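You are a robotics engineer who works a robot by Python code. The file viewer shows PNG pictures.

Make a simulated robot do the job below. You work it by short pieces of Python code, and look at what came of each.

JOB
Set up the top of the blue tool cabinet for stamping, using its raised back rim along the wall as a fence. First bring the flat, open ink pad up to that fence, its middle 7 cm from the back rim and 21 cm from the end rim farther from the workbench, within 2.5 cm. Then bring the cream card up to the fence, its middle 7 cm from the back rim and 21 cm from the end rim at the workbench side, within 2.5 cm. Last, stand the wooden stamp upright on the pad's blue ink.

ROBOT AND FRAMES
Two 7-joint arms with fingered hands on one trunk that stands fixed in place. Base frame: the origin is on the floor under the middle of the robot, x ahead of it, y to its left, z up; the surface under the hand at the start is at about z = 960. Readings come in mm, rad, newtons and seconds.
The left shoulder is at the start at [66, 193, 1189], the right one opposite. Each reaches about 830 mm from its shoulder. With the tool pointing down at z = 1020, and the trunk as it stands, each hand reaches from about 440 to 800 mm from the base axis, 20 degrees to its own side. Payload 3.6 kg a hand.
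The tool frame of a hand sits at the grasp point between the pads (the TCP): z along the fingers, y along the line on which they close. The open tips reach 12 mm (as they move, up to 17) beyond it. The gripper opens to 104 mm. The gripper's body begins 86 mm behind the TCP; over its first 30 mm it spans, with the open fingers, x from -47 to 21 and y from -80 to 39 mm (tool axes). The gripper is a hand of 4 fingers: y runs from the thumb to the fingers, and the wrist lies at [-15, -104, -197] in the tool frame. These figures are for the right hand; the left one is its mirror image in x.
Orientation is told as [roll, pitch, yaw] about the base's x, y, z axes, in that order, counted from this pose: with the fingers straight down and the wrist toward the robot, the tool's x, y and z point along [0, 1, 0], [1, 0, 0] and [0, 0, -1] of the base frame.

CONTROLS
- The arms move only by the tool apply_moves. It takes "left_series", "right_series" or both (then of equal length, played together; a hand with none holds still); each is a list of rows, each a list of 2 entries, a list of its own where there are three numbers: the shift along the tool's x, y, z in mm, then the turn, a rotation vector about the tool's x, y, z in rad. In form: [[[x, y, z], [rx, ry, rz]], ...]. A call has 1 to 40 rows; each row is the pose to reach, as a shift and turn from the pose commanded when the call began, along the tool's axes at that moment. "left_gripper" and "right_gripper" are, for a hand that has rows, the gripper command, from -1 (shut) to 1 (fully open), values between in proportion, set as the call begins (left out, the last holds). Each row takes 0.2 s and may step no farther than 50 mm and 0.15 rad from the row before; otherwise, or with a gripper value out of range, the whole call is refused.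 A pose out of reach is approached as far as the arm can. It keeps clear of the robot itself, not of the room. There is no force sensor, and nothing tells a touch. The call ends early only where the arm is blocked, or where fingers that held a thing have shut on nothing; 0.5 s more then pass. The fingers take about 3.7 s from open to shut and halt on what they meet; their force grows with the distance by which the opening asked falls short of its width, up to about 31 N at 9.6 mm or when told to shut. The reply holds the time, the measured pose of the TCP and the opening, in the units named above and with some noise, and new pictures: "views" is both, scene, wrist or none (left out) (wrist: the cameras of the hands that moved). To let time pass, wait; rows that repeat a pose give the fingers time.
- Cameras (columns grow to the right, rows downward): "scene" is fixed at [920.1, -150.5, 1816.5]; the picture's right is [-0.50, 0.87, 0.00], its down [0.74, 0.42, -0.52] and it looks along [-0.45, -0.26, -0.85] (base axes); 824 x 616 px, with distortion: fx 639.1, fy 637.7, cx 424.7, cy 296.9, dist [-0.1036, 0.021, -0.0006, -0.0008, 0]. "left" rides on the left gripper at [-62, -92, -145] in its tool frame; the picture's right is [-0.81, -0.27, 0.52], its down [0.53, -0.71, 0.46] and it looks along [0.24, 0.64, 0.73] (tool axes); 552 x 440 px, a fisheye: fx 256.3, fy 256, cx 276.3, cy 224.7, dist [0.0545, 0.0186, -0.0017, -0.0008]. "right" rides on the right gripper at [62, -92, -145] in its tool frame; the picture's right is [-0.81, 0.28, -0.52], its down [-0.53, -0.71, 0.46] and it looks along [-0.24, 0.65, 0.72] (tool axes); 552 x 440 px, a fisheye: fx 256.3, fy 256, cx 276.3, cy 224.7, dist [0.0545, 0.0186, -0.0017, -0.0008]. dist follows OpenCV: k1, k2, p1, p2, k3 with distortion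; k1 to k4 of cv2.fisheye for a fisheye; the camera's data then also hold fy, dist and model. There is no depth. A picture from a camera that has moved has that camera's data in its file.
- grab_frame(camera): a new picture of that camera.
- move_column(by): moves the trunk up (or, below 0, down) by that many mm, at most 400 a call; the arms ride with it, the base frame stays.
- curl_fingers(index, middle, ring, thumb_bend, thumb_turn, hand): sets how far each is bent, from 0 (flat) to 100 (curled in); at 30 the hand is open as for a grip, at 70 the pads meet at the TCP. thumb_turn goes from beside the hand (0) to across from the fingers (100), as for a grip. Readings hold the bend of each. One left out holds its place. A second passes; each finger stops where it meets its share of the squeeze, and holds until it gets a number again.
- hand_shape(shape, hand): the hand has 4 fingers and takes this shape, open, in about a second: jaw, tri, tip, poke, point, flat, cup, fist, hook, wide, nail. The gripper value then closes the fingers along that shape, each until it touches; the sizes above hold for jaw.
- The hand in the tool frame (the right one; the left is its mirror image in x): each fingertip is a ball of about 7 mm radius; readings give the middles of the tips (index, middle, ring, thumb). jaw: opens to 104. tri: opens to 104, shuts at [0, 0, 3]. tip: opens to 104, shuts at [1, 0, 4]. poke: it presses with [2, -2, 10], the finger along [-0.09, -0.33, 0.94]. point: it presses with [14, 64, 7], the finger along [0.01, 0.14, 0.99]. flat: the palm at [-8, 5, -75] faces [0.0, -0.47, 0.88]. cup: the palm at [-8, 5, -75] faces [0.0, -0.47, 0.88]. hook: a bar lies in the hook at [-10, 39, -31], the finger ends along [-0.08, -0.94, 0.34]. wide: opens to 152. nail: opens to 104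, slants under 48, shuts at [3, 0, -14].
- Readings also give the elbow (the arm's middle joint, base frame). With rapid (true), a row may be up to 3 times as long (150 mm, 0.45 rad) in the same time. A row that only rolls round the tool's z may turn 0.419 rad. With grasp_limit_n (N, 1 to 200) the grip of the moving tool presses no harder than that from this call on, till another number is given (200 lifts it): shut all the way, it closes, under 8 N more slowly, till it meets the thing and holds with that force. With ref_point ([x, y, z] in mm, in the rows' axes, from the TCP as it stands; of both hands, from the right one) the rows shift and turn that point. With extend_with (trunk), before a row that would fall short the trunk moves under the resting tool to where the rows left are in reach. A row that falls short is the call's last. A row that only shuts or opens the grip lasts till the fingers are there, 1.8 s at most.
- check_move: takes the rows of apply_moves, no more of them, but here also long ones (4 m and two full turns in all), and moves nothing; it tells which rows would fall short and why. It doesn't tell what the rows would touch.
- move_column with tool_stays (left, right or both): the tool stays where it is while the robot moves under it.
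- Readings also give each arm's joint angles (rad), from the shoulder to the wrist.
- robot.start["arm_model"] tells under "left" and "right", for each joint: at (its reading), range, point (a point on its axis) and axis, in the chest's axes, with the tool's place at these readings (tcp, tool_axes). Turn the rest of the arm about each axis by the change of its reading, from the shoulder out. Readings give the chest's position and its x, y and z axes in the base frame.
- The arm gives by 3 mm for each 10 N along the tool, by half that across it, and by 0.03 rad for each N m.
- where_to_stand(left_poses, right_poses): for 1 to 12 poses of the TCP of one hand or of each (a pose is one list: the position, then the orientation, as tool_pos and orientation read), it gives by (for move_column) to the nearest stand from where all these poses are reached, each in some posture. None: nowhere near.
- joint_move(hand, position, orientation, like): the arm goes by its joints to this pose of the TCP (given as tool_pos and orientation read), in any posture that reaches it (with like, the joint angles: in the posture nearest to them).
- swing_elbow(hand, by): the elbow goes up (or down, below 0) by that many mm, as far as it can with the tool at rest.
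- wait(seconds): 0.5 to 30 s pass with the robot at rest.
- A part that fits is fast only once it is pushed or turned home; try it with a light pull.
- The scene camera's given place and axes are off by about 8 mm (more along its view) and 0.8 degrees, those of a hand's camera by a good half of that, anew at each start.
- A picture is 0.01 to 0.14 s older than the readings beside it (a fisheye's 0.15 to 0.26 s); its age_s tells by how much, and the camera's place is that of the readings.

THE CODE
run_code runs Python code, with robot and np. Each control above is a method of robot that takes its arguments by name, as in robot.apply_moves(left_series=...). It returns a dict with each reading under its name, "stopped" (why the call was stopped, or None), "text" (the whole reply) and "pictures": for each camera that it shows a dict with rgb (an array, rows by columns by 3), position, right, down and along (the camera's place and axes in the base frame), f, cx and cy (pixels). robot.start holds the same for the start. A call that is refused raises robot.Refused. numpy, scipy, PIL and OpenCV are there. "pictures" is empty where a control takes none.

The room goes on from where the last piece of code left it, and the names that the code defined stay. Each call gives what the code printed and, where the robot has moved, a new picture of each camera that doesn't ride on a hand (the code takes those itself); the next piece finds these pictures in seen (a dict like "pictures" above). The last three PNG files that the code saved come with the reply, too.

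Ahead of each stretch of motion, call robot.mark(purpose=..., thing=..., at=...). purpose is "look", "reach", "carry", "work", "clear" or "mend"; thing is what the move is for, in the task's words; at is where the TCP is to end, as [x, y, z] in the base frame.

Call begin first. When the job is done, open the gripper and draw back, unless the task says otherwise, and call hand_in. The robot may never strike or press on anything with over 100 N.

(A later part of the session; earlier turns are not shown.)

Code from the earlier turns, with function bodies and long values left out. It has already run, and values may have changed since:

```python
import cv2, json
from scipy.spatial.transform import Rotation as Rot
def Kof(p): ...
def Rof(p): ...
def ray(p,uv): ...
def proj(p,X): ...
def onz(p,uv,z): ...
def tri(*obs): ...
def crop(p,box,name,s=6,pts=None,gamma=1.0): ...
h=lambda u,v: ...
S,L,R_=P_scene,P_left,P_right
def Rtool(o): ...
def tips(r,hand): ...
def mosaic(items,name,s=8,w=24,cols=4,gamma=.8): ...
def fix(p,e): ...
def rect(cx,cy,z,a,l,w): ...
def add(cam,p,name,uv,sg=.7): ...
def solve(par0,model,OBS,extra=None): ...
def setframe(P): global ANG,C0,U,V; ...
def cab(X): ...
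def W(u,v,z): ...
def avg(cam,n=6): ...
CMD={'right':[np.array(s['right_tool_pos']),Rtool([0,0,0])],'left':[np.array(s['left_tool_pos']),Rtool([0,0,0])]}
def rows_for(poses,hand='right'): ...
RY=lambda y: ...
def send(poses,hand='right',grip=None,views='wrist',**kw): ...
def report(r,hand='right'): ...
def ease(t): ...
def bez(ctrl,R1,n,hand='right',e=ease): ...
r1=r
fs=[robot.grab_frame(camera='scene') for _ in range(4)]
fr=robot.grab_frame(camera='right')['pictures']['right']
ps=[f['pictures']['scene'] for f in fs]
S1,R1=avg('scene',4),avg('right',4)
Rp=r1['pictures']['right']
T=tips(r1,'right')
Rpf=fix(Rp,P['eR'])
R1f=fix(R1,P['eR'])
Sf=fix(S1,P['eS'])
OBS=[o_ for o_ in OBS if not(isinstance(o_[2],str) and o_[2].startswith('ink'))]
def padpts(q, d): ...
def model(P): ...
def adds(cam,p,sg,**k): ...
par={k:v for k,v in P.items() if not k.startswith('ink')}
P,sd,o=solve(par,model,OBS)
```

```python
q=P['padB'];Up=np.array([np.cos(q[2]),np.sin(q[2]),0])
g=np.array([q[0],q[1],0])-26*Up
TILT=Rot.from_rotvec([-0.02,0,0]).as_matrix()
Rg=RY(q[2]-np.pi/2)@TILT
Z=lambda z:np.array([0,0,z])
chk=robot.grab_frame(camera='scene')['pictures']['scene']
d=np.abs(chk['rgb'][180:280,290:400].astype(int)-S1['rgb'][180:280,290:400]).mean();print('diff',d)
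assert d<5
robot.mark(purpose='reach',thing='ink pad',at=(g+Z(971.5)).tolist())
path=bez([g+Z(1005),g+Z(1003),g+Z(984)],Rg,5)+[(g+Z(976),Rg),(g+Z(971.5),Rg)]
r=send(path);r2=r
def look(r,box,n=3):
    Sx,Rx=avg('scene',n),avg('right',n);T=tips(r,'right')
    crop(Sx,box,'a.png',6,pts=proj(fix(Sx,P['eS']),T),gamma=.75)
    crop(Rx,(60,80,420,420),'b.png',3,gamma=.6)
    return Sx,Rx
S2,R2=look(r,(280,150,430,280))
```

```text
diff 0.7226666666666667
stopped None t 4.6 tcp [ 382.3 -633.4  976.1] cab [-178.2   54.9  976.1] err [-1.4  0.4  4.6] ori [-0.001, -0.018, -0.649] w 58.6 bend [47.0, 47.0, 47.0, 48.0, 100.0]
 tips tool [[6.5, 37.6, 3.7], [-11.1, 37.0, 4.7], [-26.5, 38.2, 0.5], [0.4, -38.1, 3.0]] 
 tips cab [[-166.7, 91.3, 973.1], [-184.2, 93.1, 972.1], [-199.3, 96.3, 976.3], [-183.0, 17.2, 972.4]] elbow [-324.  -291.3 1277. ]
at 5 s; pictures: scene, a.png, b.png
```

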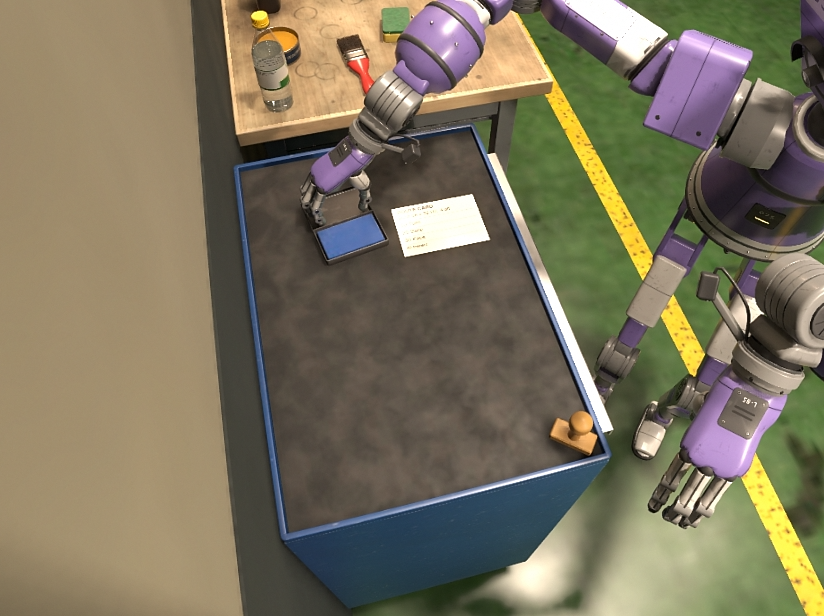

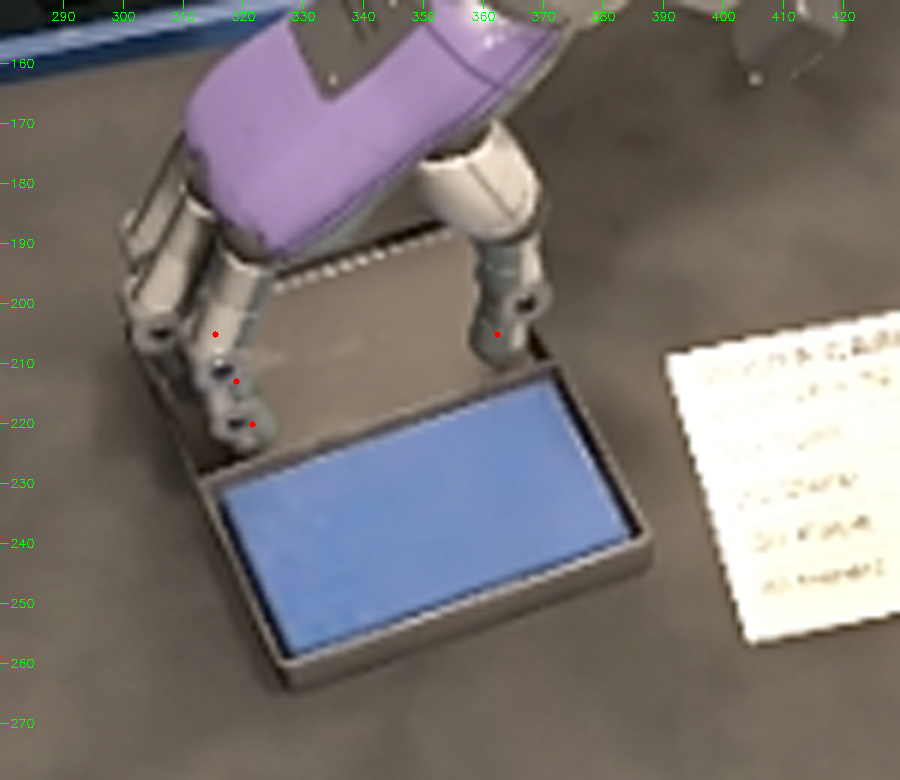

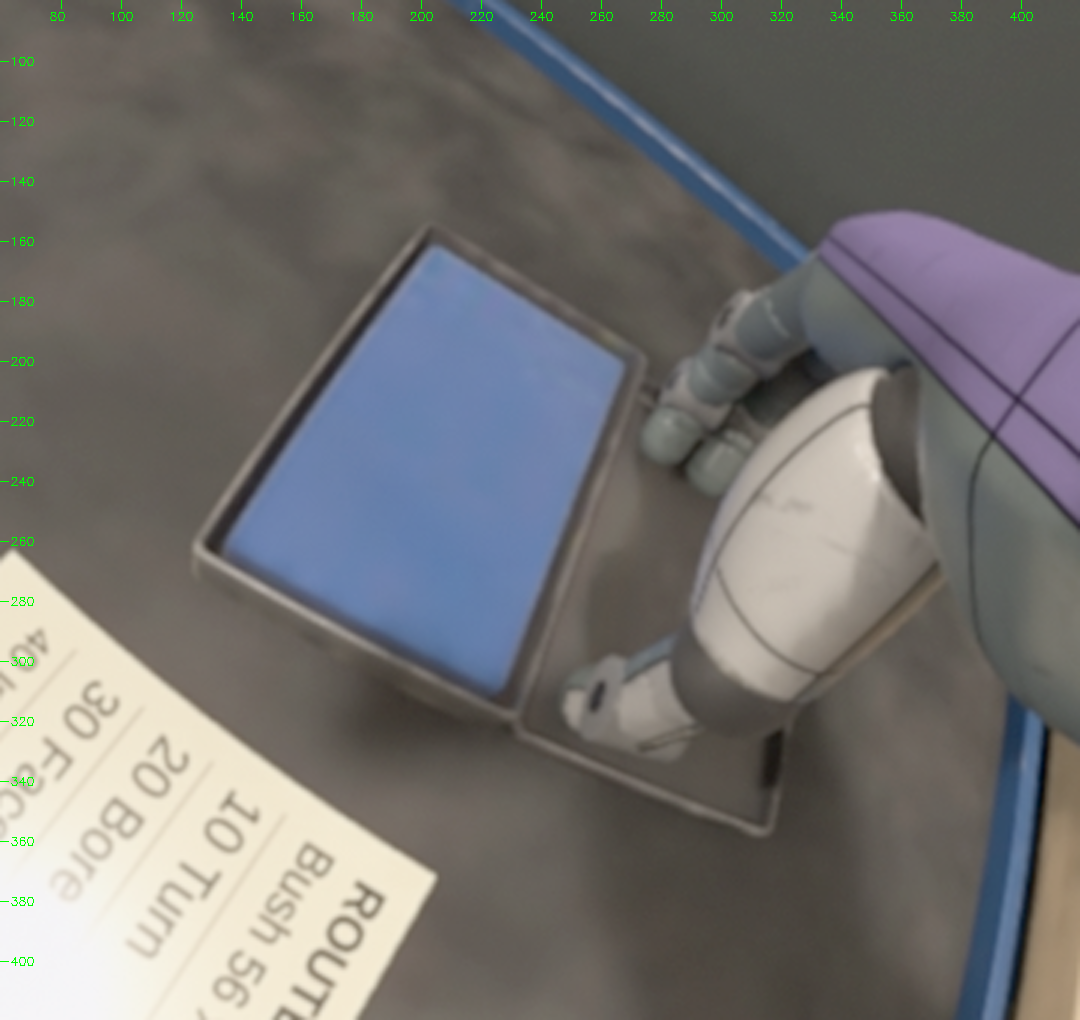

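```python
Rv=RY(ANG-np.pi/2)@TILT
tg=W(94,151,974.5)
robot.mark(purpose='carry',thing='ink pad',at=tg.tolist())
path=[(np.array([p[0],p[1],974.5]),R) for p,R in bez([tg],Rv,18)]
r=send(path);r3=r
S3,R3=look(r,(235,290,405,450))
```

```text
stopped None t 8.6 tcp [ 641.2 -506.9  974.6] cab [ 94.2 148.8 974.6] err [-1.4  1.7  0.1] ori [-0.005, -0.017, -0.78] w 58.1 bend [47.0, 47.0, 47.0, 50.0, 99.0]
 tips tool [[6.5, 37.6, 3.7], [-11.1, 37.0, 4.7], [-26.5, 38.2, 0.5], [1.3, -36.8, 2.0]] 
 tips cab [[100.9, 186.4, 971.5], [83.2, 185.9, 970.6], [67.9, 187.1, 974.9], [95.3, 112.0, 972.0]] elbow [ -96.  -177.8 1104.6]
at 9 s; pictures: scene, a.png, b.png
```

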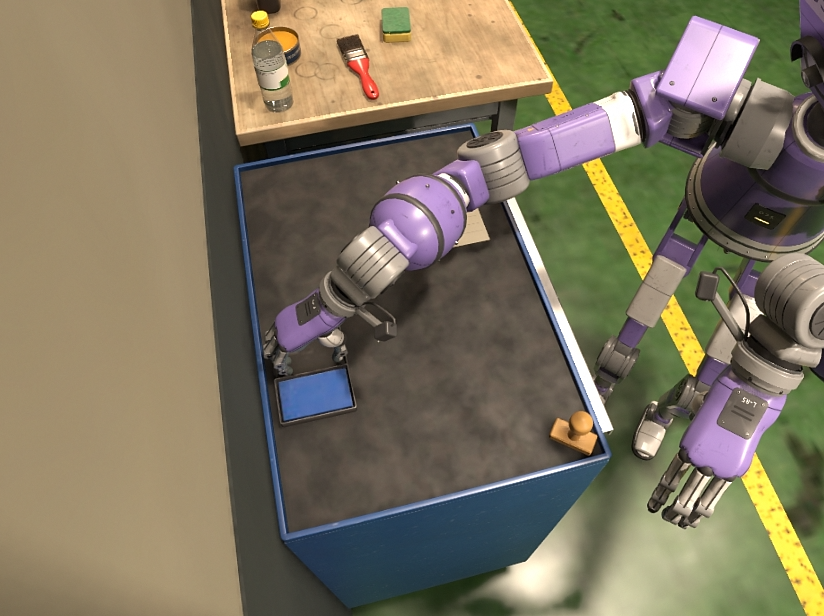

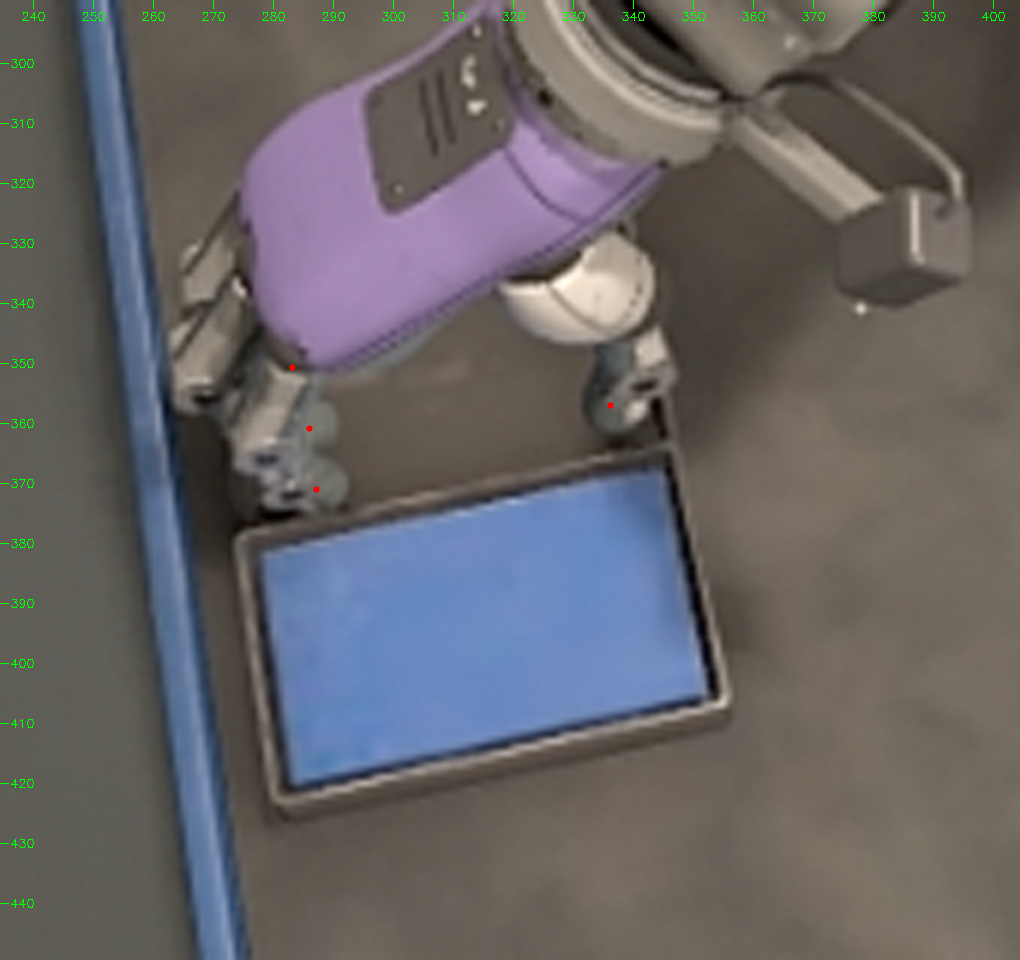

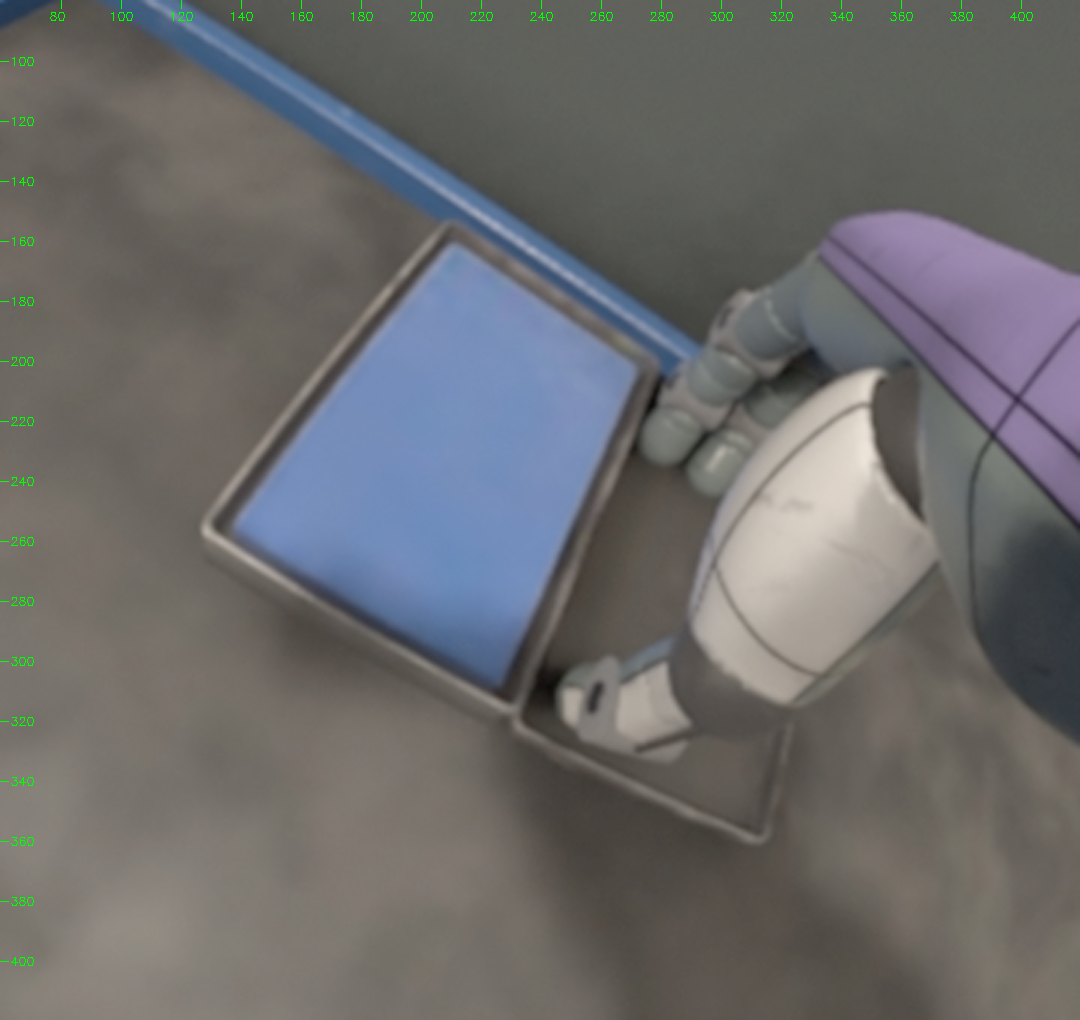

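```python
adds('eS',S3,.7,baseC0=(355.5,406.3),baseC1=(347,364),baseC2=(274.2,379.3),baseC3=(280.5,423))
adds('eR',R3,1.5,baseC0=(128,255.5),baseC1=(231,317),baseC2=(279,200),baseC3=(209,153.5),lidC1=(313.5,360))
adds('eR',R2,1.2,card3=(63.5,263),card2=(205.5,372))
par=dict(P);par['padC']=np.array([*W(120,150,0)[:2],ANG])
P,sd,o=solve(par,model,OBS);setframe(P)
np.set_printoptions(precision=3)
for k in P: print(k,P[k],sd[k])
np.set_printoptions(precision=1)
c=cab([*P['padC'][:2],0]);print(c,np.degrees(P['padC'][2]-ANG),'to end rim',P['rim'][4]/2-4-c[0],'to back rim',P['rim'][5]/2-4-c[1],cab(P['card'][:3]))
```

```text
eS [-2.414 -6.621 -5.172  0.01  -0.003 -0.021] [2.52  2.41  1.515 0.003 0.003 0.002]
eL [-0.831 -0.963  2.988  0.001  0.001  0.005] [1.368 1.464 1.832 0.004 0.005 0.003]
eR [ 2.203  2.292 -6.36  -0.008 -0.002  0.003] [0.736 0.72  1.031 0.002 0.002 0.002]
rim [ 469.488 -468.276  970.518    0.786  669.089  450.083] [0.845 0.995 1.689 0.002 1.872 1.409]
card [ 310.739 -479.735  961.643    0.785  106.585  149.241] [0.668 0.719 1.335 0.004 0.714 0.732]
knob [ 548.838 -126.445 1026.987] [0.921 0.831 1.739]
pad [ 415.594 -562.835    0.784] [0.576 0.797 0.004]
padB [ 399.427 -612.83     0.921] [0.706 0.993 0.005]
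dims [  2.913  69.046 106.555 977.341 965.637] [0.381 0.48  0.506 1.195 1.461]
padC [ 655.11  -498.519    0.783] [0.667 0.906 0.006]
[109.8 152.7   0. ] -0.1799884654972798 to end rim 220.75034292524185 to back rim 68.34794356347948 [-120.3 -104.2  961.6]
at 9 s; pictures: none, as the robot has not moved
```

```python
p0=CMD['right'][0];tg=p0+9*U
robot.mark(purpose='carry',thing='ink pad',at=tg.tolist())
r=send([(p0+5*U,Rv),(tg,Rv)],views='none')
cg=W(-119,-104,986)
robot.mark(purpose='reach',thing='cream card',at=cg.tolist())
up=tg-2*U+Z(14)
CMD0=CMD['right'];CMD['right']=[up,Rv]
path=[(up,Rv)]+bez([up+Z(65),cg+Z(65),cg],Rv,12,e=lambda t:.6*t+.4*np.sin(t*np.pi/2));CMD['right']=CMD0
print([round(float(np.linalg.norm(a[0]-b[0]))) for a,b in zip(path[:-1],path[1:])])
r=send(path);r4=r
S4,R4=look(r,(235,170,505,450))
```

```text
stopped None t 9.4 tcp [ 647.4 -502.9  975.9] cab [101.2 150.3 975.9] err [-1.6 -0.7  1.4] ori [-0.005, -0.017, -0.78] w 59.3 bend [47.0, 47.0, 47.0, 47.0, 100.0]
 tips tool [[6.5, 37.6, 3.7], [-11.1, 37.0, 4.7], [-26.5, 38.2, 0.5], [0.5, -38.8, 2.6]] 
 tips cab [[107.9, 188.0, 972.8], [90.3, 187.5, 971.9], [74.9, 188.7, 976.2], [101.5, 111.6, 972.6]] elbow [ -89.5 -176.  1105.8]
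[20, 30, 39, 45, 47, 45, 40, 34, 26, 19, 14, 10]
stopped None t 12.5 tcp [ 312.  -478.3  986.3] cab [-118.4 -104.3  986.3] err [0.2 0.7 0.3] ori [0.002, -0.021, -0.784] w 60.2 bend [47.0, 47.0, 47.0, 47.0, 100.0]
 tips tool [[6.5, 37.6, 3.7], [-11.1, 37.0, 4.7], [-26.5, 38.2, 0.5], [0.5, -38.8, 2.6]] 
 tips cab [[-111.9, -66.7, 983.4], [-129.5, -67.2, 982.4], [-144.9, -66.1, 986.5], [-117.9, -143.1, 982.9]] elbow [-347.3 -356.  1317.2]
at 12 s; pictures: scene, a.png, b.png
```

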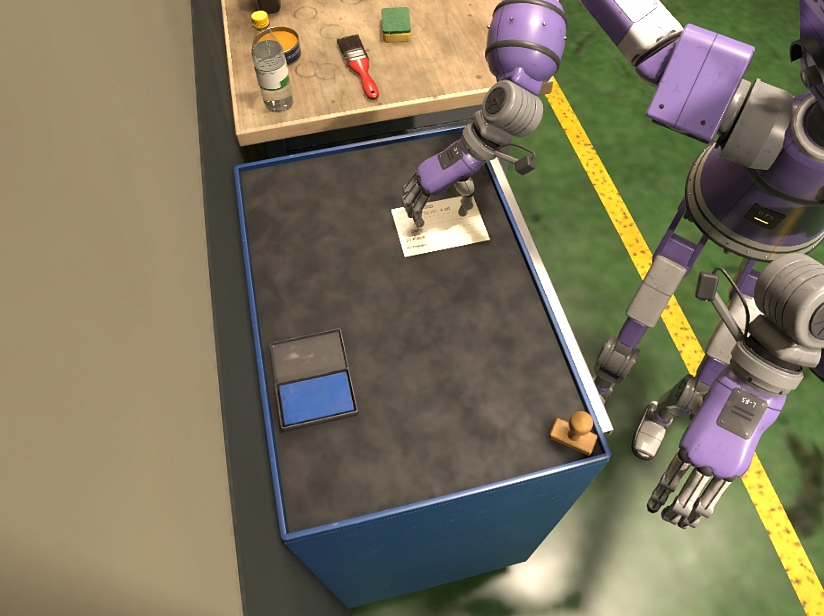

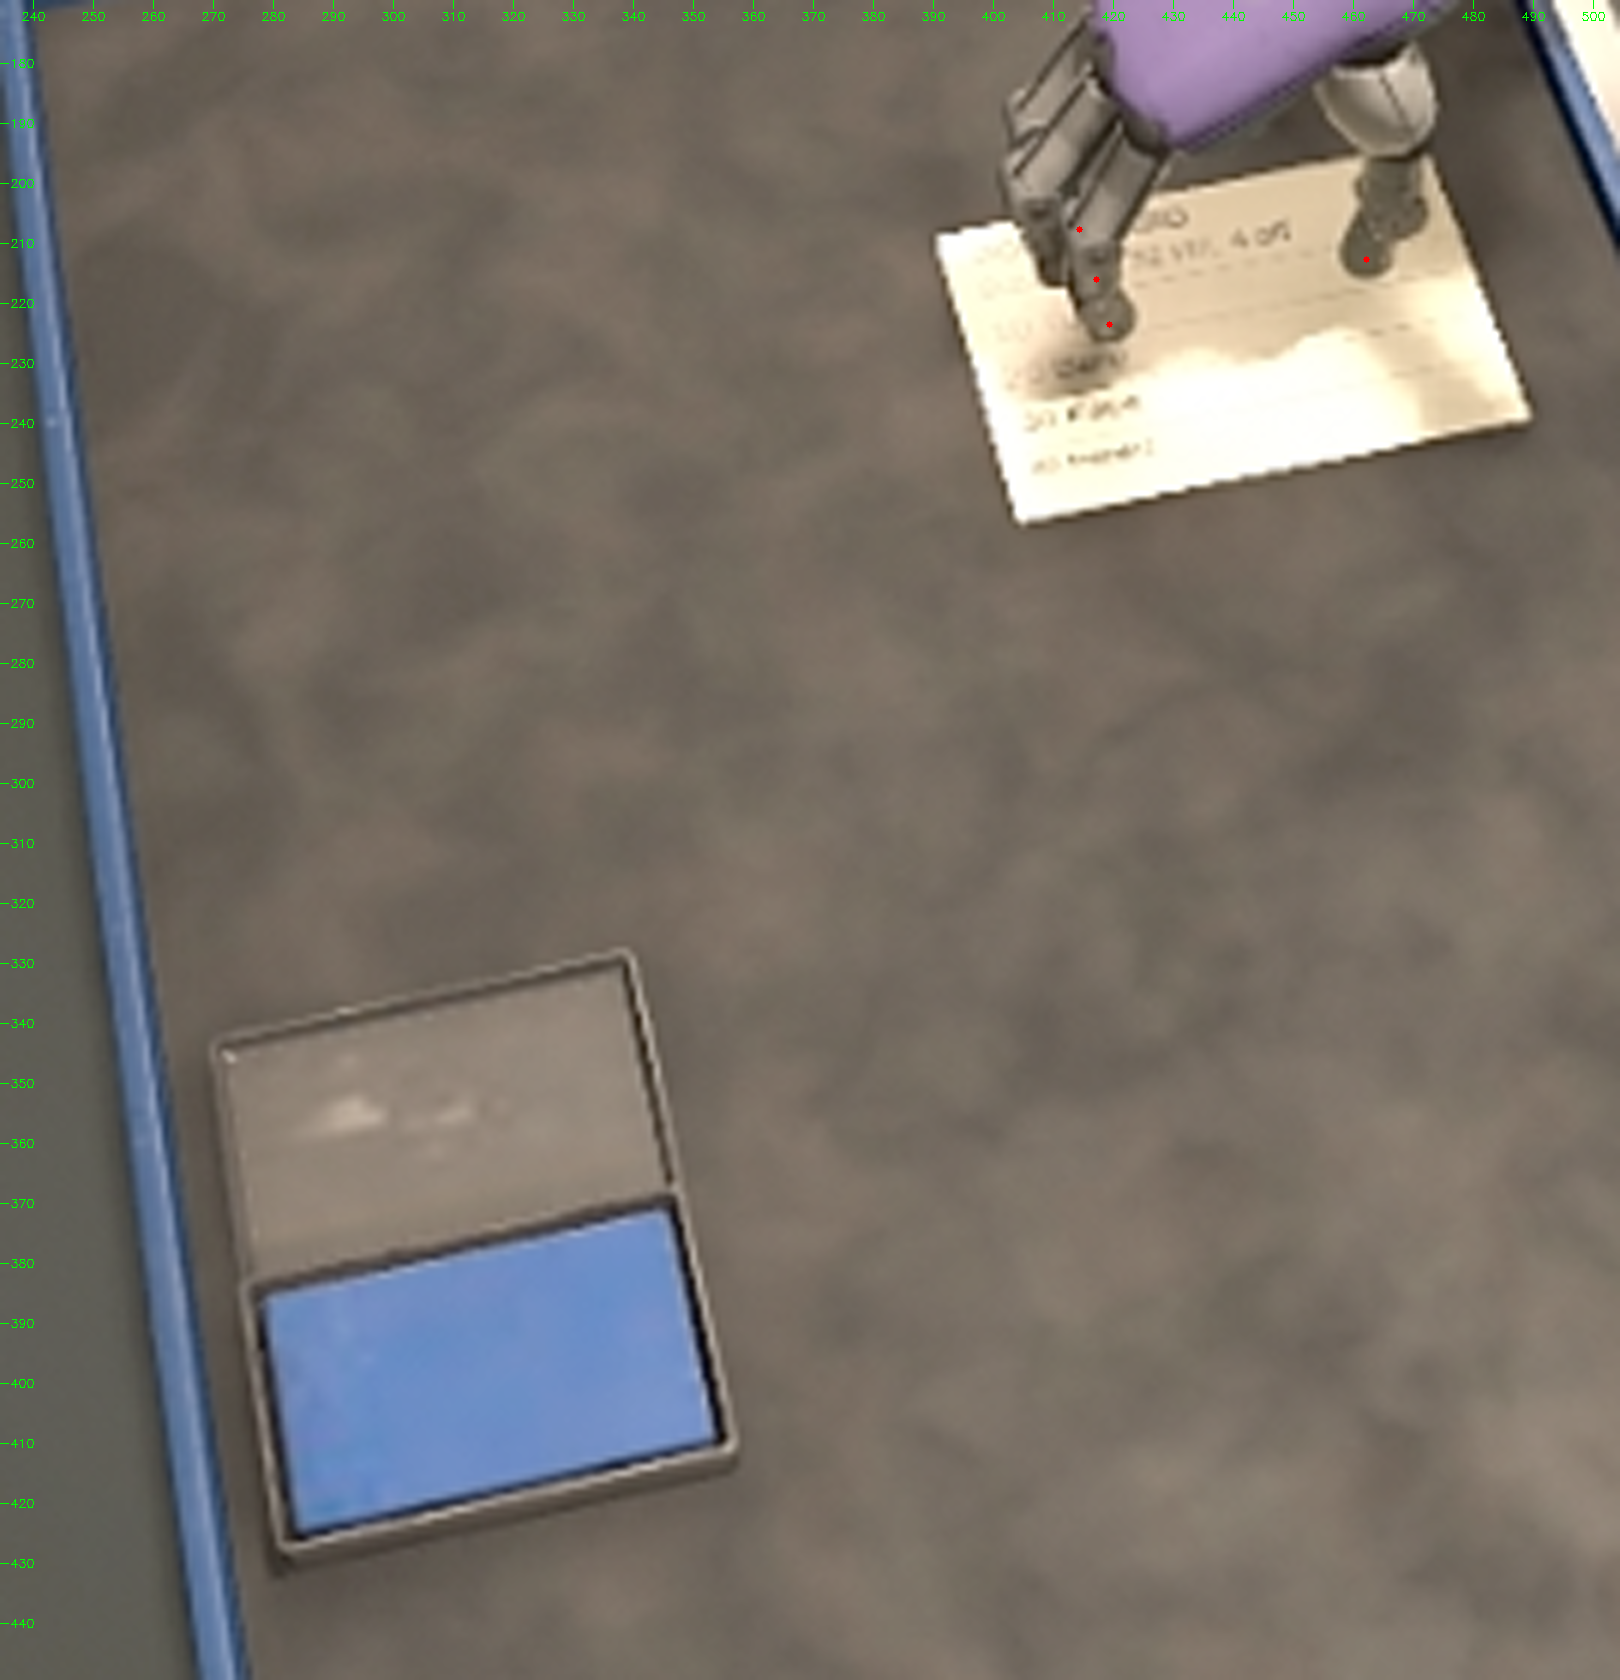

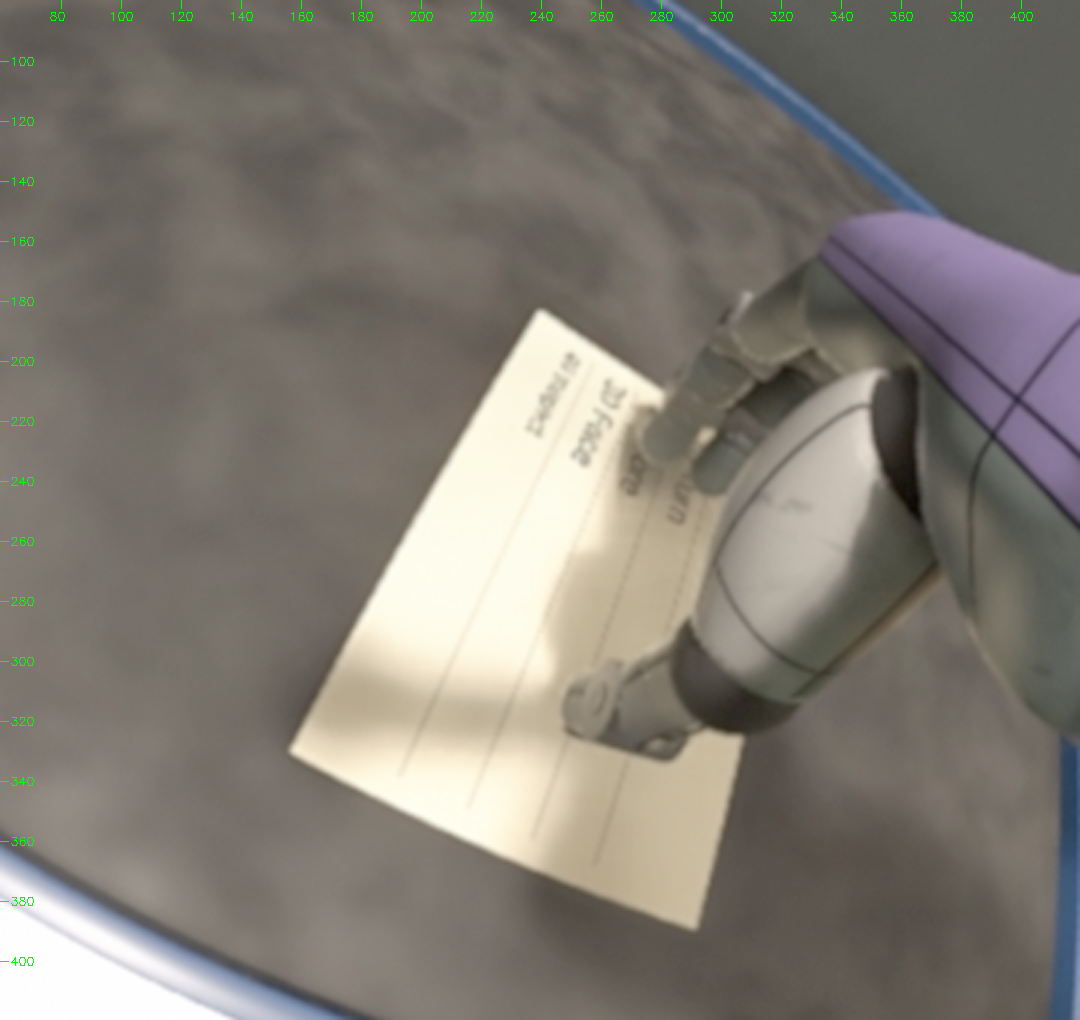

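```python
robot.mark(purpose='reach',thing='cream card',at=W(-119,-104,972).tolist())
r=send([(W(-119,-104,z),Rv) for z in(979,974.5,972)]);r5=r
adds('eS',S4,.7,baseD0=(356.7,410.3),baseD1=(348,368),baseD2=(275,383.7),baseD3=(281.7,428),lidD1=(339.5,327.7),lidD2=(269.8,343.5))
adds('eR',R4,1.2,card3=(239.5,182),card0=(155.7,330),card1=(292,389.7))
par=dict(P);par['padD']=P['padC'].copy()
P,sd,o=solve(par,model,OBS);setframe(P)
c=cab([*P['padD'][:2],0]);print(c,np.degrees(P['padD'][2]-ANG),'to end rim',P['rim'][4]/2-4-c[0],'to back rim',P['rim'][5]/2-4-c[1],cab(P['card'][:3]),P['card'])
S5,R5=look(r,(370,150,510,280))
```

```text
stopped None t 13.6 tcp [ 310.8 -478.3  972.8] cab [-119.2 -105.2  972.8] err [-1.   0.7  0.8] ori [0.0, -0.019, -0.784] w 60.0 bend [47.0, 47.0, 47.0, 47.0, 100.0]
 tips tool [[6.5, 37.6, 3.7], [-11.1, 37.0, 4.7], [-26.5, 38.2, 0.5], [0.5, -38.8, 2.6]] 
 tips cab [[-112.7, -67.5, 969.8], [-130.3, -68.1, 968.8], [-145.7, -67.0, 973.0], [-118.8, -143.9, 969.5]] elbow [-346.7 -346.6 1309.1]
[116.5 152.3   0. ] 0.3040334931863057 to end rim 214.11405994600187 to back rim 68.77099930017653 [-120.3 -104.3  961.8] [ 310.8 -479.7  961.8    0.8  106.5  149.2]
at 14 s; pictures: scene, a.png, b.png
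```

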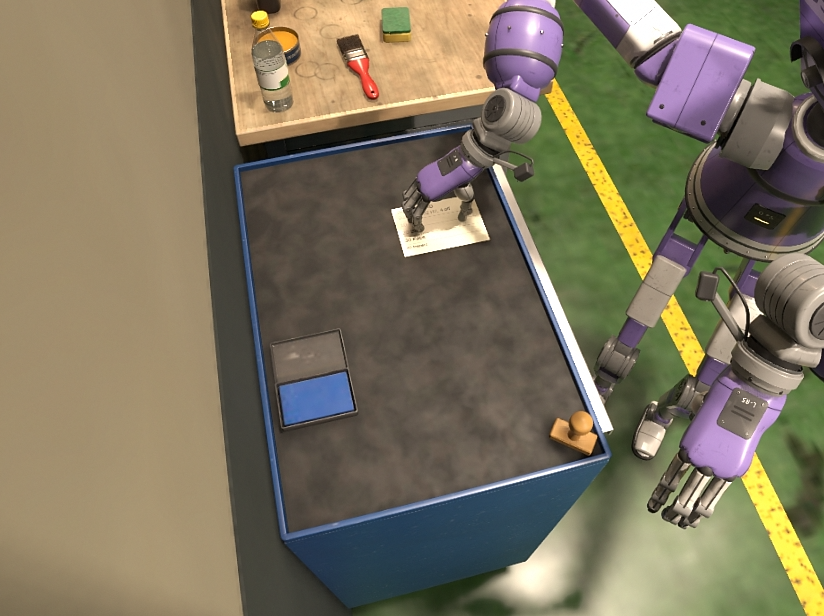

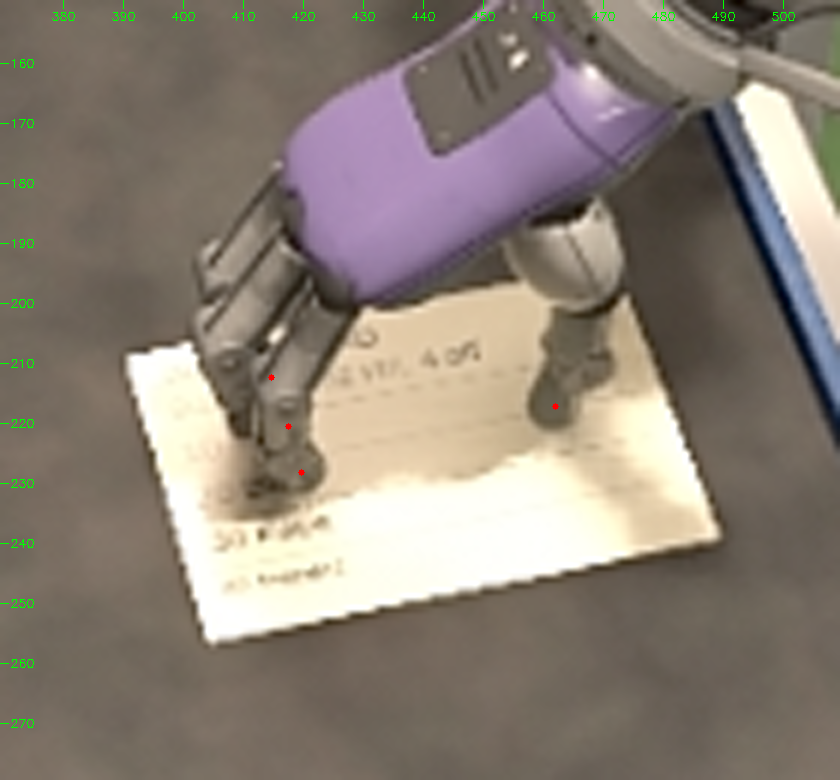

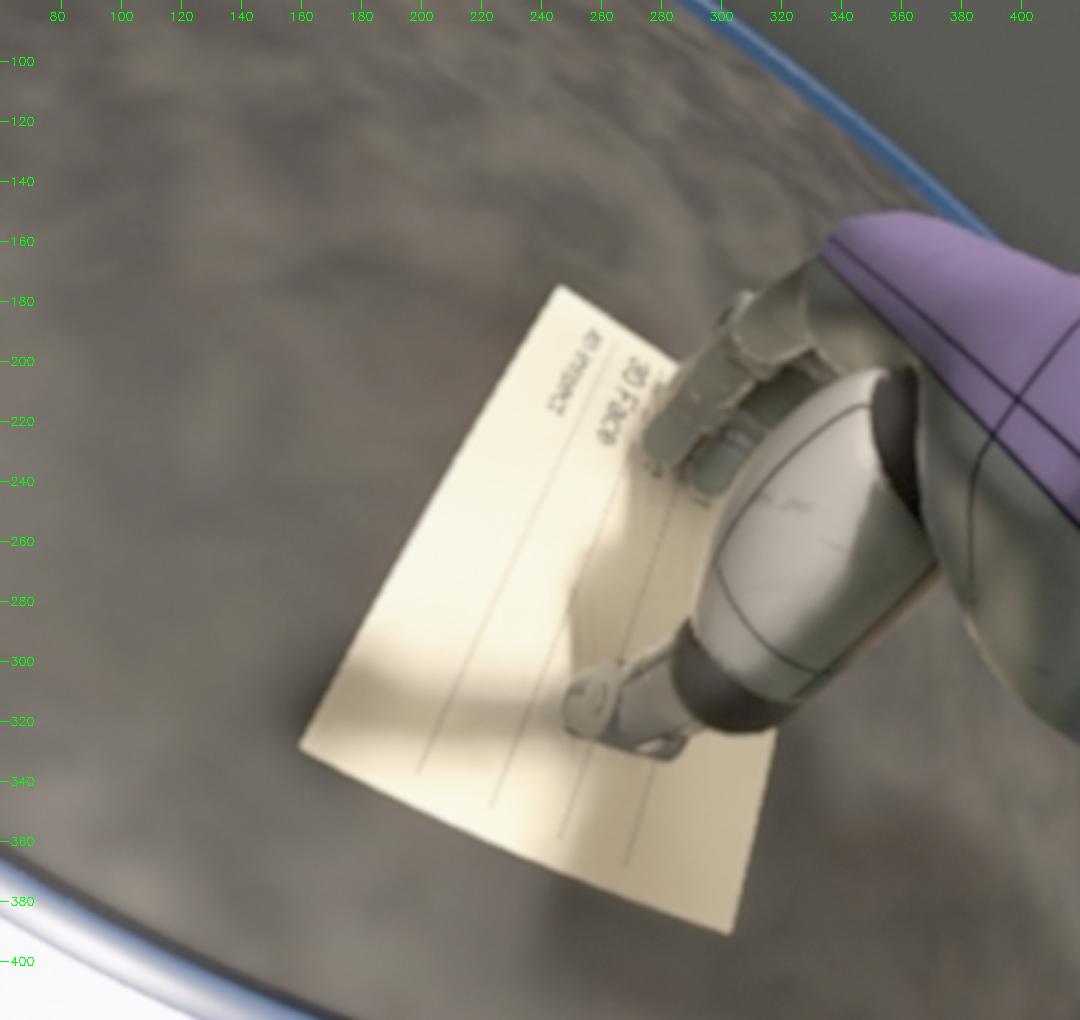

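```python
robot.mark(purpose='carry',thing='cream card',at=W(-119,146,970).tolist())
r=send([(W(-119,v,970),Rv) for v in(-104,-98,-87,-74,-62)]);r6=r
S6,R6=look(r,(340,150,510,280))
def cardfit(p,guess):
    a=p['rgb'].astype(int);m=((a[...,0]>150)&(a[...,1]>140)&(a[...,2]>105)).astype(np.uint8)
    return m
R6f=fix(R6,P['eR'])
```

```text
stopped None t 15.1 tcp [ 341.4 -507.8  972.9] cab [-118.5  -62.7  972.9] err [-0.2  0.9  2.9] ori [0.002, -0.017, -0.781] w 60.2 bend [47.0, 47.0, 47.0, 46.0, 100.0]
 tips tool [[6.5, 37.6, 3.7], [-11.1, 37.0, 4.7], [-26.5, 38.2, 0.5], [-0.3, -37.6, 2.9]] 
 tips cab [[-111.8, -25.1, 969.9], [-129.4, -25.6, 968.8], [-144.8, -24.4, 973.0], [-118.9, -100.3, 969.4]] elbow [-339.4 -328.  1298.6]
at 15 s; pictures: scene, a.png, b.png
```

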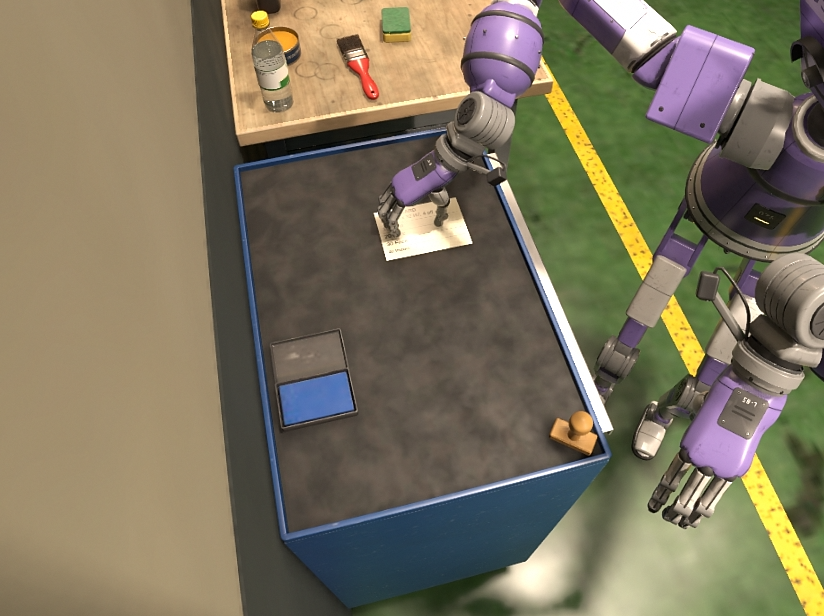

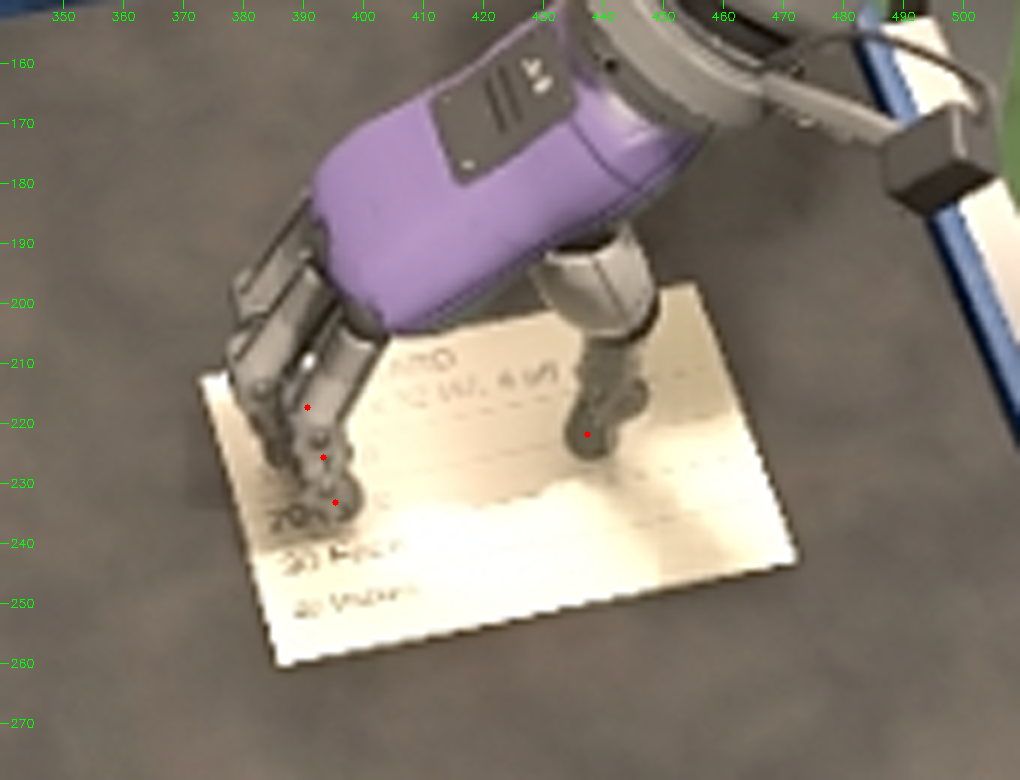

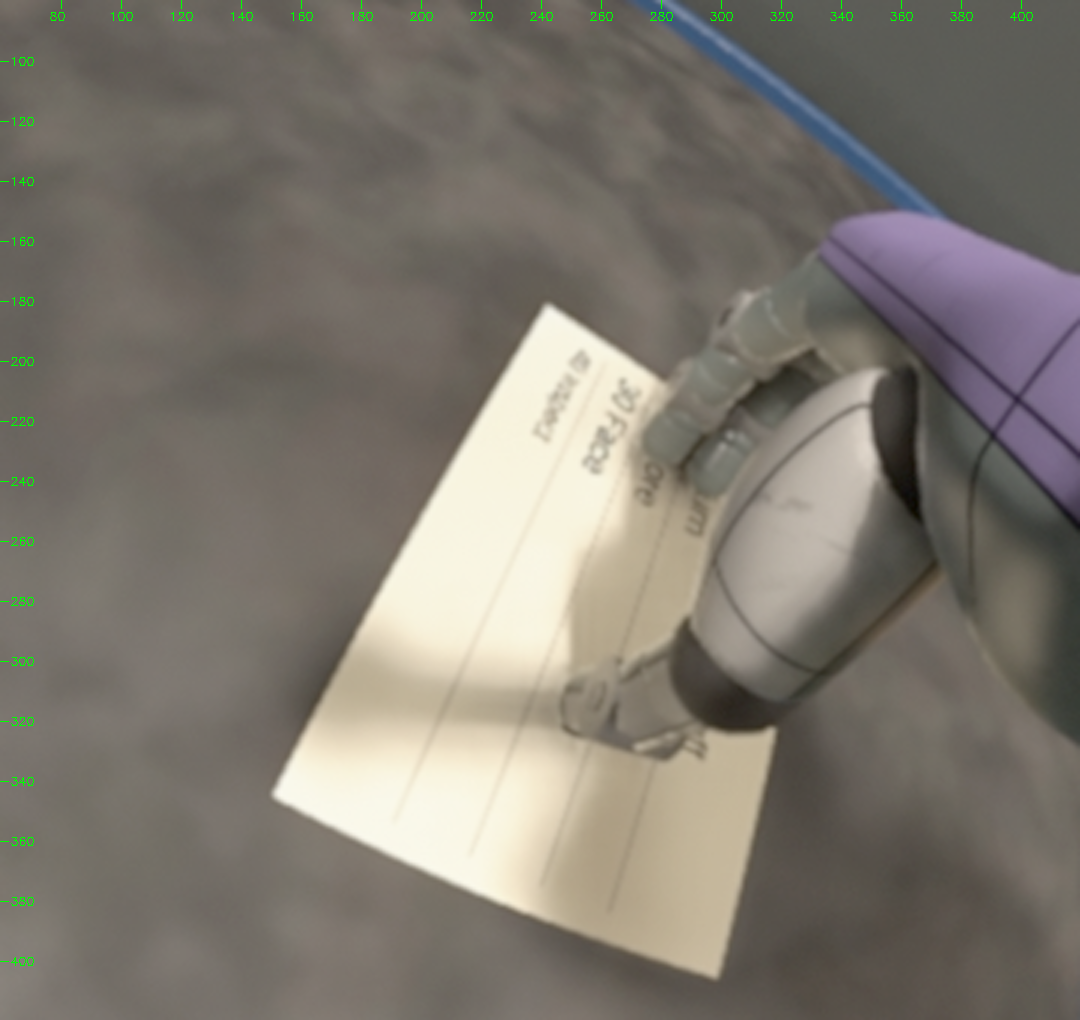

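```python
def cardw(Rx,r):
    p=fix(Rx,P['eR']);us=np.arange(-230,0,.5);t=cab(r['right_tool_pos']);vs=np.arange(t[1]-130,t[1]+100,.5)
    uu,vv=np.meshgrid(us,vs);X=C0+uu[...,None]*U+vv[...,None]*V+Z(961.8)
    uv=proj(p,X.reshape(-1,3)).astype(np.float32).reshape(*uu.shape,2)
    im=cv2.remap(p['rgb'],uv[...,0],uv[...,1],cv2.INTER_LINEAR)
    m=im[...,0]>125
    fe=[vs[np.argmax(m[:,np.argmin(abs(us-u))])] for u in(-80,-100,-120)]
    se=[us[len(us)-1-np.argmax(m[np.argmin(abs(vs-v)),::-1])] for v in(t[1]-25,t[1],t[1]+25)]
    print('front edge',fe,'side edge',se,'card middle',np.mean(se)-53,np.mean(fe)+74.5,'lag',t[1]-np.mean(fe)-74.5)
    return np.mean(se)-53,np.mean(fe)+74.5
cardw(R5,r5);cardw(R6,r6)
r=send([(W(-119,v,970),Rv) for v in(-55,-44,-31,-18,-5,8,18)]);r7=r
S7,R7=look(r,(290,150,470,290));cardw(R7,r7)
```

```text
front edge [np.float64(-235.2306268251071), np.float64(-232.2306268251071), np.float64(-178.7306268251071)] side edge [np.float64(-68.0), np.float64(-68.0), np.float64(-68.0)] card middle -121.0 -140.89729349177378 lag 35.6666666666667
front edge [np.float64(-147.73307461475088), np.float64(-148.23307461475088), np.float64(-148.23307461475088)] side edge [np.float64(-67.0), np.float64(-67.0), np.float64(-67.5)] card middle -120.16666666666667 -73.56640794808422 lag 10.833333333333329
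stopped None t 17.0 tcp [ 397.8 -565.3  972.8] cab [-119.3   17.8  972.8] err [-0.4 -0.1  2.8] ori [0.004, -0.015, -0.781] w 60.2 bend [47.0, 47.0, 47.0, 46.0, 100.0]
 tips tool [[6.5, 37.6, 3.7], [-11.1, 37.0, 4.7], [-26.5, 38.2, 0.5], [-0.3, -37.6, 2.9]] 
 tips cab [[-112.6, 55.4, 969.7], [-130.2, 54.9, 968.6], [-145.7, 56.1, 972.8], [-119.7, -19.7, 969.3]] elbow [-325.5 -287.6 1260.4]
front edge [np.float64(-81.19406671960354), np.float64(-81.19406671960354), np.float64(-81.69406671960354)] side edge [np.float64(-68.0), np.float64(-68.0), np.float64(-68.0)] card middle -121.0 -6.860733386270212 lag 24.66666666666667
at 17 s; pictures: scene, a.png, b.png
```

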